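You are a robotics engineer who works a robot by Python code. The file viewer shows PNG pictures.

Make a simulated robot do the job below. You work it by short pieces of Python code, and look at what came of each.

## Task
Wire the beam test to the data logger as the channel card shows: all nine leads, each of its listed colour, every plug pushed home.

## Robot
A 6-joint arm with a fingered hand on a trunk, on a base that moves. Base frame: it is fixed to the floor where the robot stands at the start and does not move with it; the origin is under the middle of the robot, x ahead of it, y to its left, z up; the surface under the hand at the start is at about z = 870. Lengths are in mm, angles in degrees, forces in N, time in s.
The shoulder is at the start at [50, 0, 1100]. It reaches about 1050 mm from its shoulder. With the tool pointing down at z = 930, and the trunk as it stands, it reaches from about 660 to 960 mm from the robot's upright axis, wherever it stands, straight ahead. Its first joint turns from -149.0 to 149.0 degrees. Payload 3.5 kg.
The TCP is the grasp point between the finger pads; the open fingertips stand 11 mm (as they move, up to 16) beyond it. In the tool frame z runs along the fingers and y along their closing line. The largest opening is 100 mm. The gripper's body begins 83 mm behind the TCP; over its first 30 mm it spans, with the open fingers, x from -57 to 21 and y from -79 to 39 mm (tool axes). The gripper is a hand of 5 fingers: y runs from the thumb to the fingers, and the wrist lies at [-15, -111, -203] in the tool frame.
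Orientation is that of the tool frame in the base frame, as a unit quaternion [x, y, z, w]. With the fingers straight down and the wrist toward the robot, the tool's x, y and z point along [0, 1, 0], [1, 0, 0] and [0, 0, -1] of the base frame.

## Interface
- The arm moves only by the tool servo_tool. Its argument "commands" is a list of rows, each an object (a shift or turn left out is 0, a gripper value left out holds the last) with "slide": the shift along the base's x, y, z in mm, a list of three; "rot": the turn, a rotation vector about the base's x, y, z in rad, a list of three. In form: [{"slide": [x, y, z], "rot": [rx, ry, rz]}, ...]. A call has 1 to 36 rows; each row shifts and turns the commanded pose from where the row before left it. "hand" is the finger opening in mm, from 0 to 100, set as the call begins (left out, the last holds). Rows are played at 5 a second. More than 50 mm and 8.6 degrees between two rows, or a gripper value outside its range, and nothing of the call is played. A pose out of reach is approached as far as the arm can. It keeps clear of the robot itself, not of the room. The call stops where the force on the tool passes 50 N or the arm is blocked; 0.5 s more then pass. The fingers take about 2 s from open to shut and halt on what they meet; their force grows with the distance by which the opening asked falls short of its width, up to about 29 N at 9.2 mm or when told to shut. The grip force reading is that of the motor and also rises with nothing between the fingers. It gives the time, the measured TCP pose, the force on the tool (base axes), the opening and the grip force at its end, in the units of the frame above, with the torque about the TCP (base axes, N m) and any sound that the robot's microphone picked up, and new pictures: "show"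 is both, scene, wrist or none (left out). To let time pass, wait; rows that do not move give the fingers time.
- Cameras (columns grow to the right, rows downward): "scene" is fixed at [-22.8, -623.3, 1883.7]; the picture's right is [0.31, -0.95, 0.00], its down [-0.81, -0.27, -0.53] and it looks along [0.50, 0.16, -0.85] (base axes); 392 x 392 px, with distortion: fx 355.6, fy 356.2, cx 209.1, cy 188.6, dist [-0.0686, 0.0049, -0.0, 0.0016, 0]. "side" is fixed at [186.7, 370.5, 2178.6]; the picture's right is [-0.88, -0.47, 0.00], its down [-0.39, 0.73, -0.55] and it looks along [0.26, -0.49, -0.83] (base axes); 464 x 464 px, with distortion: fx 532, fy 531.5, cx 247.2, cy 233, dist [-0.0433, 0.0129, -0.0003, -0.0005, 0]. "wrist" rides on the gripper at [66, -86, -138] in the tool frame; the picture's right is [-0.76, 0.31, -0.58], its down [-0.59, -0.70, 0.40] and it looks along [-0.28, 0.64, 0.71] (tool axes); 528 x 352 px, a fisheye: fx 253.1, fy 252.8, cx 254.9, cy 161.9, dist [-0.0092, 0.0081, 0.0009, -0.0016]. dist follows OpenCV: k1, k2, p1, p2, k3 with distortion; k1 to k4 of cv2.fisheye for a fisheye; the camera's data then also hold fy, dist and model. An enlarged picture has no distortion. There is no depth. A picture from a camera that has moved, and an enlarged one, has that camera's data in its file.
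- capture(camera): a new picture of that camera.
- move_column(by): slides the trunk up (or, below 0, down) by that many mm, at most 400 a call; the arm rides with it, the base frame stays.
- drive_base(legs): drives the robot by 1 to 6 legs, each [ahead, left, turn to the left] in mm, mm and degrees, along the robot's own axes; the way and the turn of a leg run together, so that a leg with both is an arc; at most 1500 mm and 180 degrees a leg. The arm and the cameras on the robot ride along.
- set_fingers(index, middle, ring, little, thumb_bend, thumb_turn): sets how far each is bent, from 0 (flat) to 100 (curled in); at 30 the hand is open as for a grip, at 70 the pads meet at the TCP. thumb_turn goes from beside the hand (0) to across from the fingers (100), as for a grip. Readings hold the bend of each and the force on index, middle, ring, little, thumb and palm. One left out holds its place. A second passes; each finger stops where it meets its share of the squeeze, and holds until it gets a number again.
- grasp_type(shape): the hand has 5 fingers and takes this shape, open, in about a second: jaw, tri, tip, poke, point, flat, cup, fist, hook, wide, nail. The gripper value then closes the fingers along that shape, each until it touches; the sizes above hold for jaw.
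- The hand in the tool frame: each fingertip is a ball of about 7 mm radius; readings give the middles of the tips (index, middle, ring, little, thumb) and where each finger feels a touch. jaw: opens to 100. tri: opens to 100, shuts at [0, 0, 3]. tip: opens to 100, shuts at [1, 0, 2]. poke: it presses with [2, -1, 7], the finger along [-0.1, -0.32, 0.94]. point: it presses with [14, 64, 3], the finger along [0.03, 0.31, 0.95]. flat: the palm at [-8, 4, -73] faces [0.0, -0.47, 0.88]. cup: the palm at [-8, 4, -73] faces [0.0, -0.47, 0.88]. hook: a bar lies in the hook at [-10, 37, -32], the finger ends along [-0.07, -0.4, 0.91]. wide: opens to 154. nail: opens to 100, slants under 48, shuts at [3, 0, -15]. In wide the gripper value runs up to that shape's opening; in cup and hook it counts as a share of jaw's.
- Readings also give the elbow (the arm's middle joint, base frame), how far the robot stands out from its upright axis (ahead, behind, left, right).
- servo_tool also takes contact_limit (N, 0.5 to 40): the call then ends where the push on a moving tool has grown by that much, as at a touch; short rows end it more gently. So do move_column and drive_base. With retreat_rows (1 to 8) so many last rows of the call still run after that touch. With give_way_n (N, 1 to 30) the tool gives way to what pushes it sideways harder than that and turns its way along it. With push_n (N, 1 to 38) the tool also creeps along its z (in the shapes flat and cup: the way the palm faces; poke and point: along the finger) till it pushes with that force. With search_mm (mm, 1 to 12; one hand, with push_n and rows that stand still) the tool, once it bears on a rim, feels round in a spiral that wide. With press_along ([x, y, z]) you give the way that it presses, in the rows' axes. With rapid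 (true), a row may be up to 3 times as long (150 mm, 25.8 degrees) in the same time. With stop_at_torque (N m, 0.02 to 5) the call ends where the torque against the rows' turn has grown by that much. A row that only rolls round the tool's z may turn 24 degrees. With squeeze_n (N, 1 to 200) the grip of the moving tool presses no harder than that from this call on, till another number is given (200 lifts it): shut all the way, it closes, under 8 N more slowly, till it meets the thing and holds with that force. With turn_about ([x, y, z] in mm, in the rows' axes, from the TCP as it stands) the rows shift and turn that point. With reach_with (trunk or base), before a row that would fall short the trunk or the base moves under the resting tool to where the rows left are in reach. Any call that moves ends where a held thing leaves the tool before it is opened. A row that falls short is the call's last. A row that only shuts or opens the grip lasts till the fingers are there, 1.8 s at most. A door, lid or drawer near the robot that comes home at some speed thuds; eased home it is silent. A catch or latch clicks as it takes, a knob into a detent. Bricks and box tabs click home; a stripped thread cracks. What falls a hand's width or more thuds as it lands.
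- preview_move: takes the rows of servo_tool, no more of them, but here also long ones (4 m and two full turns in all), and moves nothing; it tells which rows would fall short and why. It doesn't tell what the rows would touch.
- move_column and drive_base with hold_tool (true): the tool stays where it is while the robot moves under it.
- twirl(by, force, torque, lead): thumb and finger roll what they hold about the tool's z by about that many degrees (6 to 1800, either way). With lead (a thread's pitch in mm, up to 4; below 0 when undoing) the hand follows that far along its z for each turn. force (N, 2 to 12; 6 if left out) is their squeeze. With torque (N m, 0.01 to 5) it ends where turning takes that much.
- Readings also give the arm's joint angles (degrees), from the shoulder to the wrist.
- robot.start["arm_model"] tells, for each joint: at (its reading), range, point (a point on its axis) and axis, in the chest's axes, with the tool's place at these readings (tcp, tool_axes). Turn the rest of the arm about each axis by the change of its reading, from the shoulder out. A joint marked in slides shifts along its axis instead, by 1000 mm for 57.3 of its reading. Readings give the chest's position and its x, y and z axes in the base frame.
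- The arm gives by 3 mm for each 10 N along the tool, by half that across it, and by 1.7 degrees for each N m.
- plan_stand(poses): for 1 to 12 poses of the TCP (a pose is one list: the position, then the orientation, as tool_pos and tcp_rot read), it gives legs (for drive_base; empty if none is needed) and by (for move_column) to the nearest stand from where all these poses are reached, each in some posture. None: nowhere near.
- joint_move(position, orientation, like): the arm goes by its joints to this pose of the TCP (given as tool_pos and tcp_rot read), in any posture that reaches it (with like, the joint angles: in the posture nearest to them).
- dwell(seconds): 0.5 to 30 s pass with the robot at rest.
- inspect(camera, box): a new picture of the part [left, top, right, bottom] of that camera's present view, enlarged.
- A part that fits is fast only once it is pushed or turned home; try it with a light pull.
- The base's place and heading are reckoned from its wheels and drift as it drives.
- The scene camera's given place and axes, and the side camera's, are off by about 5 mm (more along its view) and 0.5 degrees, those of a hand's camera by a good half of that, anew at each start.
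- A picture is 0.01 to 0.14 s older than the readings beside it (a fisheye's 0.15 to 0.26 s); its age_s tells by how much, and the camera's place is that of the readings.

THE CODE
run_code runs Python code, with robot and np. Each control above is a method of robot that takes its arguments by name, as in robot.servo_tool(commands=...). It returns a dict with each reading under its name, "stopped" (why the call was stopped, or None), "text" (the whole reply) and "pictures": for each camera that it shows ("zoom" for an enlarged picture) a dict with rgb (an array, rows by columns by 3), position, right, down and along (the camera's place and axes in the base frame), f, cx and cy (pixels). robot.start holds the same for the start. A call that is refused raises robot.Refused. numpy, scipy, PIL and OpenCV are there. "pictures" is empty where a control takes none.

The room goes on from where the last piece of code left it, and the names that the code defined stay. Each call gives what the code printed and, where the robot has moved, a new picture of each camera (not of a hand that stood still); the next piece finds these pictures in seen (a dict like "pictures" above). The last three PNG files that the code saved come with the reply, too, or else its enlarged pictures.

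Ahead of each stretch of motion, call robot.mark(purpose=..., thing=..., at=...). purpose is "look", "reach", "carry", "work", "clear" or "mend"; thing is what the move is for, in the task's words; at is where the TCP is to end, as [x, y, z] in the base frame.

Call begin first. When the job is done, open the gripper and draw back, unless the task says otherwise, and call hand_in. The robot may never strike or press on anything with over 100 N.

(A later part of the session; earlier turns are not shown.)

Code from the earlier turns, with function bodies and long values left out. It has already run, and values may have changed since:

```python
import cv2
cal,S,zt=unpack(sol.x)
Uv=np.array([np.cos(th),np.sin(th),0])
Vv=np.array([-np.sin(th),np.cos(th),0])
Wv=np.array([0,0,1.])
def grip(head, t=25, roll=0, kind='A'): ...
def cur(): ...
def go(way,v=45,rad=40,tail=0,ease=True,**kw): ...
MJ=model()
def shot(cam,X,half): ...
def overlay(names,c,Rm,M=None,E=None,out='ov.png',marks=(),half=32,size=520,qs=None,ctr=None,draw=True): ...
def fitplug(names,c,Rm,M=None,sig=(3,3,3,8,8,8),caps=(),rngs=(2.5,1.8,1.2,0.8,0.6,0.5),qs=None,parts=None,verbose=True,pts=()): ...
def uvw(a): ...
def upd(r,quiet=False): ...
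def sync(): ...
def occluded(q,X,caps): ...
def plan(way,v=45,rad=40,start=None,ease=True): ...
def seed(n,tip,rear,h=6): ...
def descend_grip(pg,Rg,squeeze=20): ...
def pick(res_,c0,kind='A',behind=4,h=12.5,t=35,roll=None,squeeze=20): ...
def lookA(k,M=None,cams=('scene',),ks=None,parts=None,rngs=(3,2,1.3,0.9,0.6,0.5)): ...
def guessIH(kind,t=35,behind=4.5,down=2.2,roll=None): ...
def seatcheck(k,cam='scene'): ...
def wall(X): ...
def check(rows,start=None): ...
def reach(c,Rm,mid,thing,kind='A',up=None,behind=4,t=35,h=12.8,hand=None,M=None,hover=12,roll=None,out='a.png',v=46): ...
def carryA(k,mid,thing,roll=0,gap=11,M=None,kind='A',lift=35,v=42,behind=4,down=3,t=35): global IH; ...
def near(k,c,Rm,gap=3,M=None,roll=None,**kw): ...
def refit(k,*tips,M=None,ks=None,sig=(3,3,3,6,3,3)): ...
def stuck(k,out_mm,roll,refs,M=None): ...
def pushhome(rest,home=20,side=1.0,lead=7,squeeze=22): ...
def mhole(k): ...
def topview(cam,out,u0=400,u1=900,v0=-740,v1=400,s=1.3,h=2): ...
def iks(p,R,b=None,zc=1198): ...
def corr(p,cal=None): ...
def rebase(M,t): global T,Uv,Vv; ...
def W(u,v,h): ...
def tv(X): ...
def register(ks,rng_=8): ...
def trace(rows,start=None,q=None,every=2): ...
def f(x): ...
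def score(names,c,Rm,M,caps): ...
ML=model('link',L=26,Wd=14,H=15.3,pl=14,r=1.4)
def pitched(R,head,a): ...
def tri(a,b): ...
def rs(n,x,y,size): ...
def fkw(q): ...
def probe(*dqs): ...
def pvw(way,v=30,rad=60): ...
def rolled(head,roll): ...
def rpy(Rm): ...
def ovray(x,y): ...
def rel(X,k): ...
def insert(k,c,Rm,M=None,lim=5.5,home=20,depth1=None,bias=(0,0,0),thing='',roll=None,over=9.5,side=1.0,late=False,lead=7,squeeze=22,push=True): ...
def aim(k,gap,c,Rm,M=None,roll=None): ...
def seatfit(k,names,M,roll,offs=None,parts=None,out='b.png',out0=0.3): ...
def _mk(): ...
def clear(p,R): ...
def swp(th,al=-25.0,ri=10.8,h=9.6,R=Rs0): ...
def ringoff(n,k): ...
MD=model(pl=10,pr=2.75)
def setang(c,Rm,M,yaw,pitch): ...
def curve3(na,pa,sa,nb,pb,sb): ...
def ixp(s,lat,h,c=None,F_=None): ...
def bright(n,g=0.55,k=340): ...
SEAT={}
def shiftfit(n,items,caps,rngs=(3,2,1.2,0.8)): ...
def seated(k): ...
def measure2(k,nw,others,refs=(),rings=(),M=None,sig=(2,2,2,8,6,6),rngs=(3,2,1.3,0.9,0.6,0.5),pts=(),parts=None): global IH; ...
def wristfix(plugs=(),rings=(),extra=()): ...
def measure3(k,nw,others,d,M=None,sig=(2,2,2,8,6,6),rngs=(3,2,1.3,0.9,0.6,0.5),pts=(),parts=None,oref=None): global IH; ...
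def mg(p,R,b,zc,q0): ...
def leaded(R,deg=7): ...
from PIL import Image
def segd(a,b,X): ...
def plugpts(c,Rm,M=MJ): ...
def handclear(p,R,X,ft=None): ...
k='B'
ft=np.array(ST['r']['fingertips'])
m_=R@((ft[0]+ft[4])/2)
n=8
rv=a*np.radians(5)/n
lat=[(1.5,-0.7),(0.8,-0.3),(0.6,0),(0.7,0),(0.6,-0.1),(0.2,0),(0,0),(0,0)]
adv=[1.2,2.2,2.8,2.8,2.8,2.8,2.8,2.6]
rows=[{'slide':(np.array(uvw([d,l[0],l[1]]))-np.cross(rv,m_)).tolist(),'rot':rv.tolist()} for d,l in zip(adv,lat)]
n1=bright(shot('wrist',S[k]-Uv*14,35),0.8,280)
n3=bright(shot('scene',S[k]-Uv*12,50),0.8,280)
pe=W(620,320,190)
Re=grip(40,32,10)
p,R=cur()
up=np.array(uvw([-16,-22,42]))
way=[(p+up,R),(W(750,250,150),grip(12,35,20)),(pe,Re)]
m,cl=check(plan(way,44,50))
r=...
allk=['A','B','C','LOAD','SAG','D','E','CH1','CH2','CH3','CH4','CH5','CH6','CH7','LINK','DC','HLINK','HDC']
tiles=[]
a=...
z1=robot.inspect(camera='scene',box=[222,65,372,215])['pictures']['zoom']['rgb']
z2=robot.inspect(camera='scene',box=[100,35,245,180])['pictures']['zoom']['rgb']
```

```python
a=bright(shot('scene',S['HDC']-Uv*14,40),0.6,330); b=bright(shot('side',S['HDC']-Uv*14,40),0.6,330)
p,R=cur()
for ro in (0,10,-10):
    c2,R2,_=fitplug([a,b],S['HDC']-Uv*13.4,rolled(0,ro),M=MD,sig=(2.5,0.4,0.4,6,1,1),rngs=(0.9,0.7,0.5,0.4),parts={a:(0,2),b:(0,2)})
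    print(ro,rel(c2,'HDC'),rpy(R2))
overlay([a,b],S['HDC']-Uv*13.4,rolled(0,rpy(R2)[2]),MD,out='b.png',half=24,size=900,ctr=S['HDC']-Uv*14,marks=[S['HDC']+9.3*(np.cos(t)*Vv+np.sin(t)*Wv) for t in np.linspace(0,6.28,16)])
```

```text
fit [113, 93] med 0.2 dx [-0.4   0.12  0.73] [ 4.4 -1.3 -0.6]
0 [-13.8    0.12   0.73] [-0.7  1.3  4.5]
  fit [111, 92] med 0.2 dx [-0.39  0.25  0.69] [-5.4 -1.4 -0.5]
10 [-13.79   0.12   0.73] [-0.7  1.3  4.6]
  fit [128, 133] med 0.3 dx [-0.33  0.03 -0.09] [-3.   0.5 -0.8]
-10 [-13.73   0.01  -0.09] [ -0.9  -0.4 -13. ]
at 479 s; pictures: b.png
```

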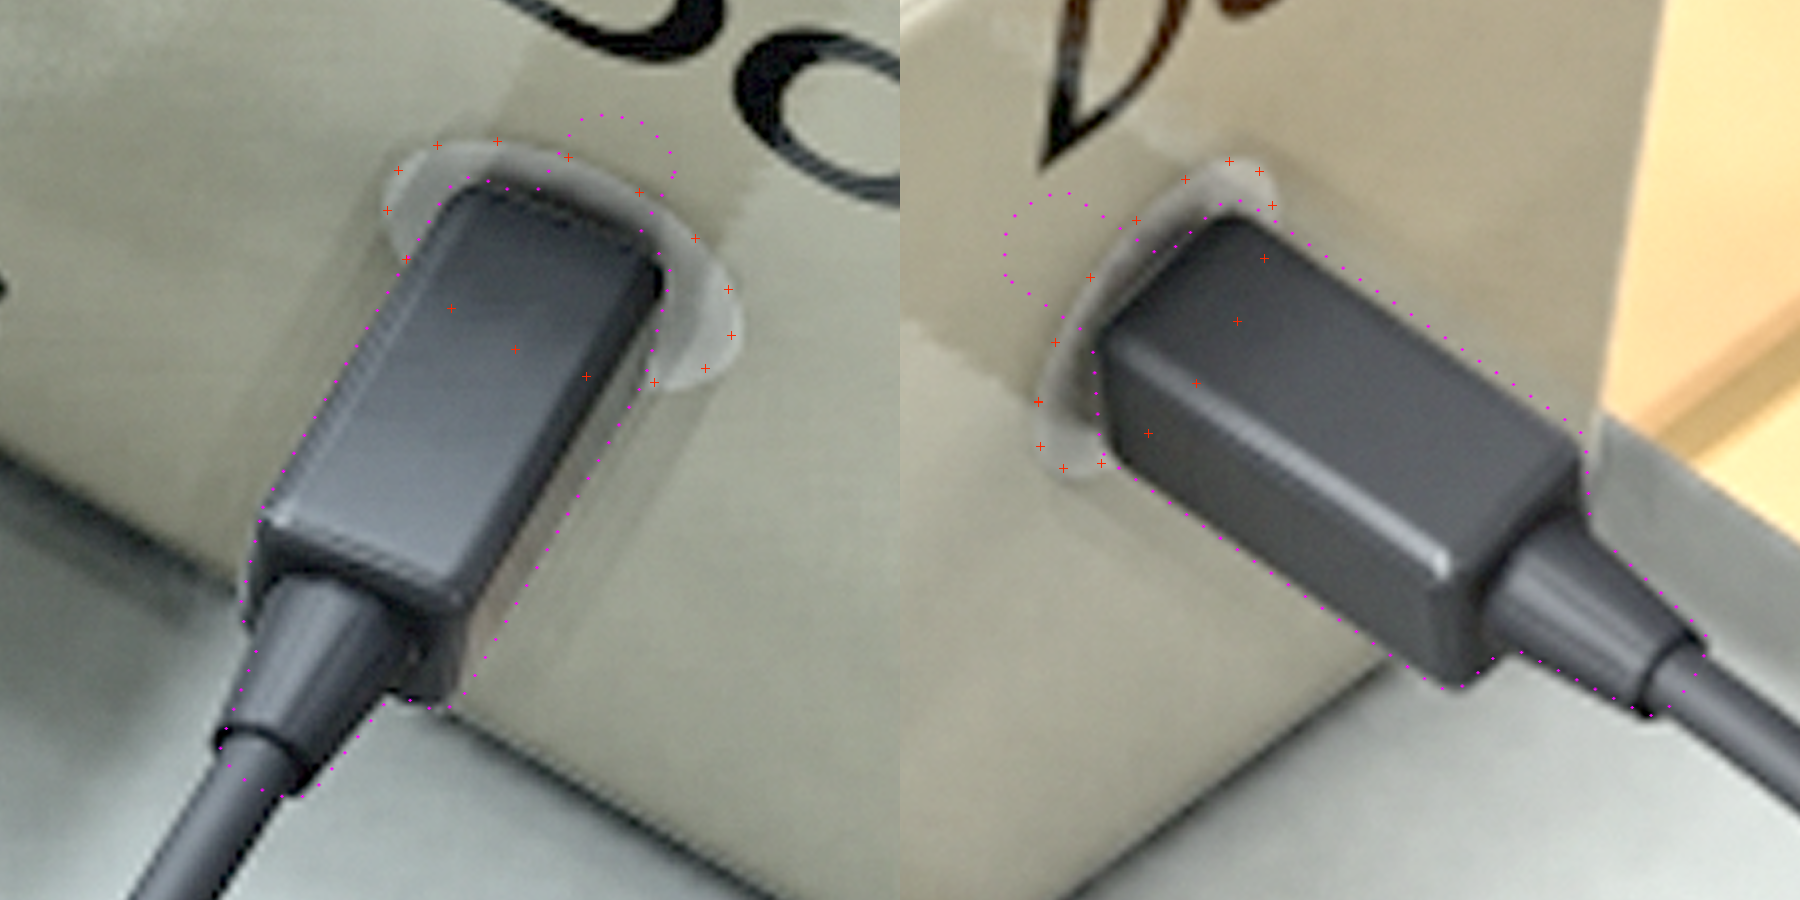

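Request:
hand_in()

```text
Handed in.
```

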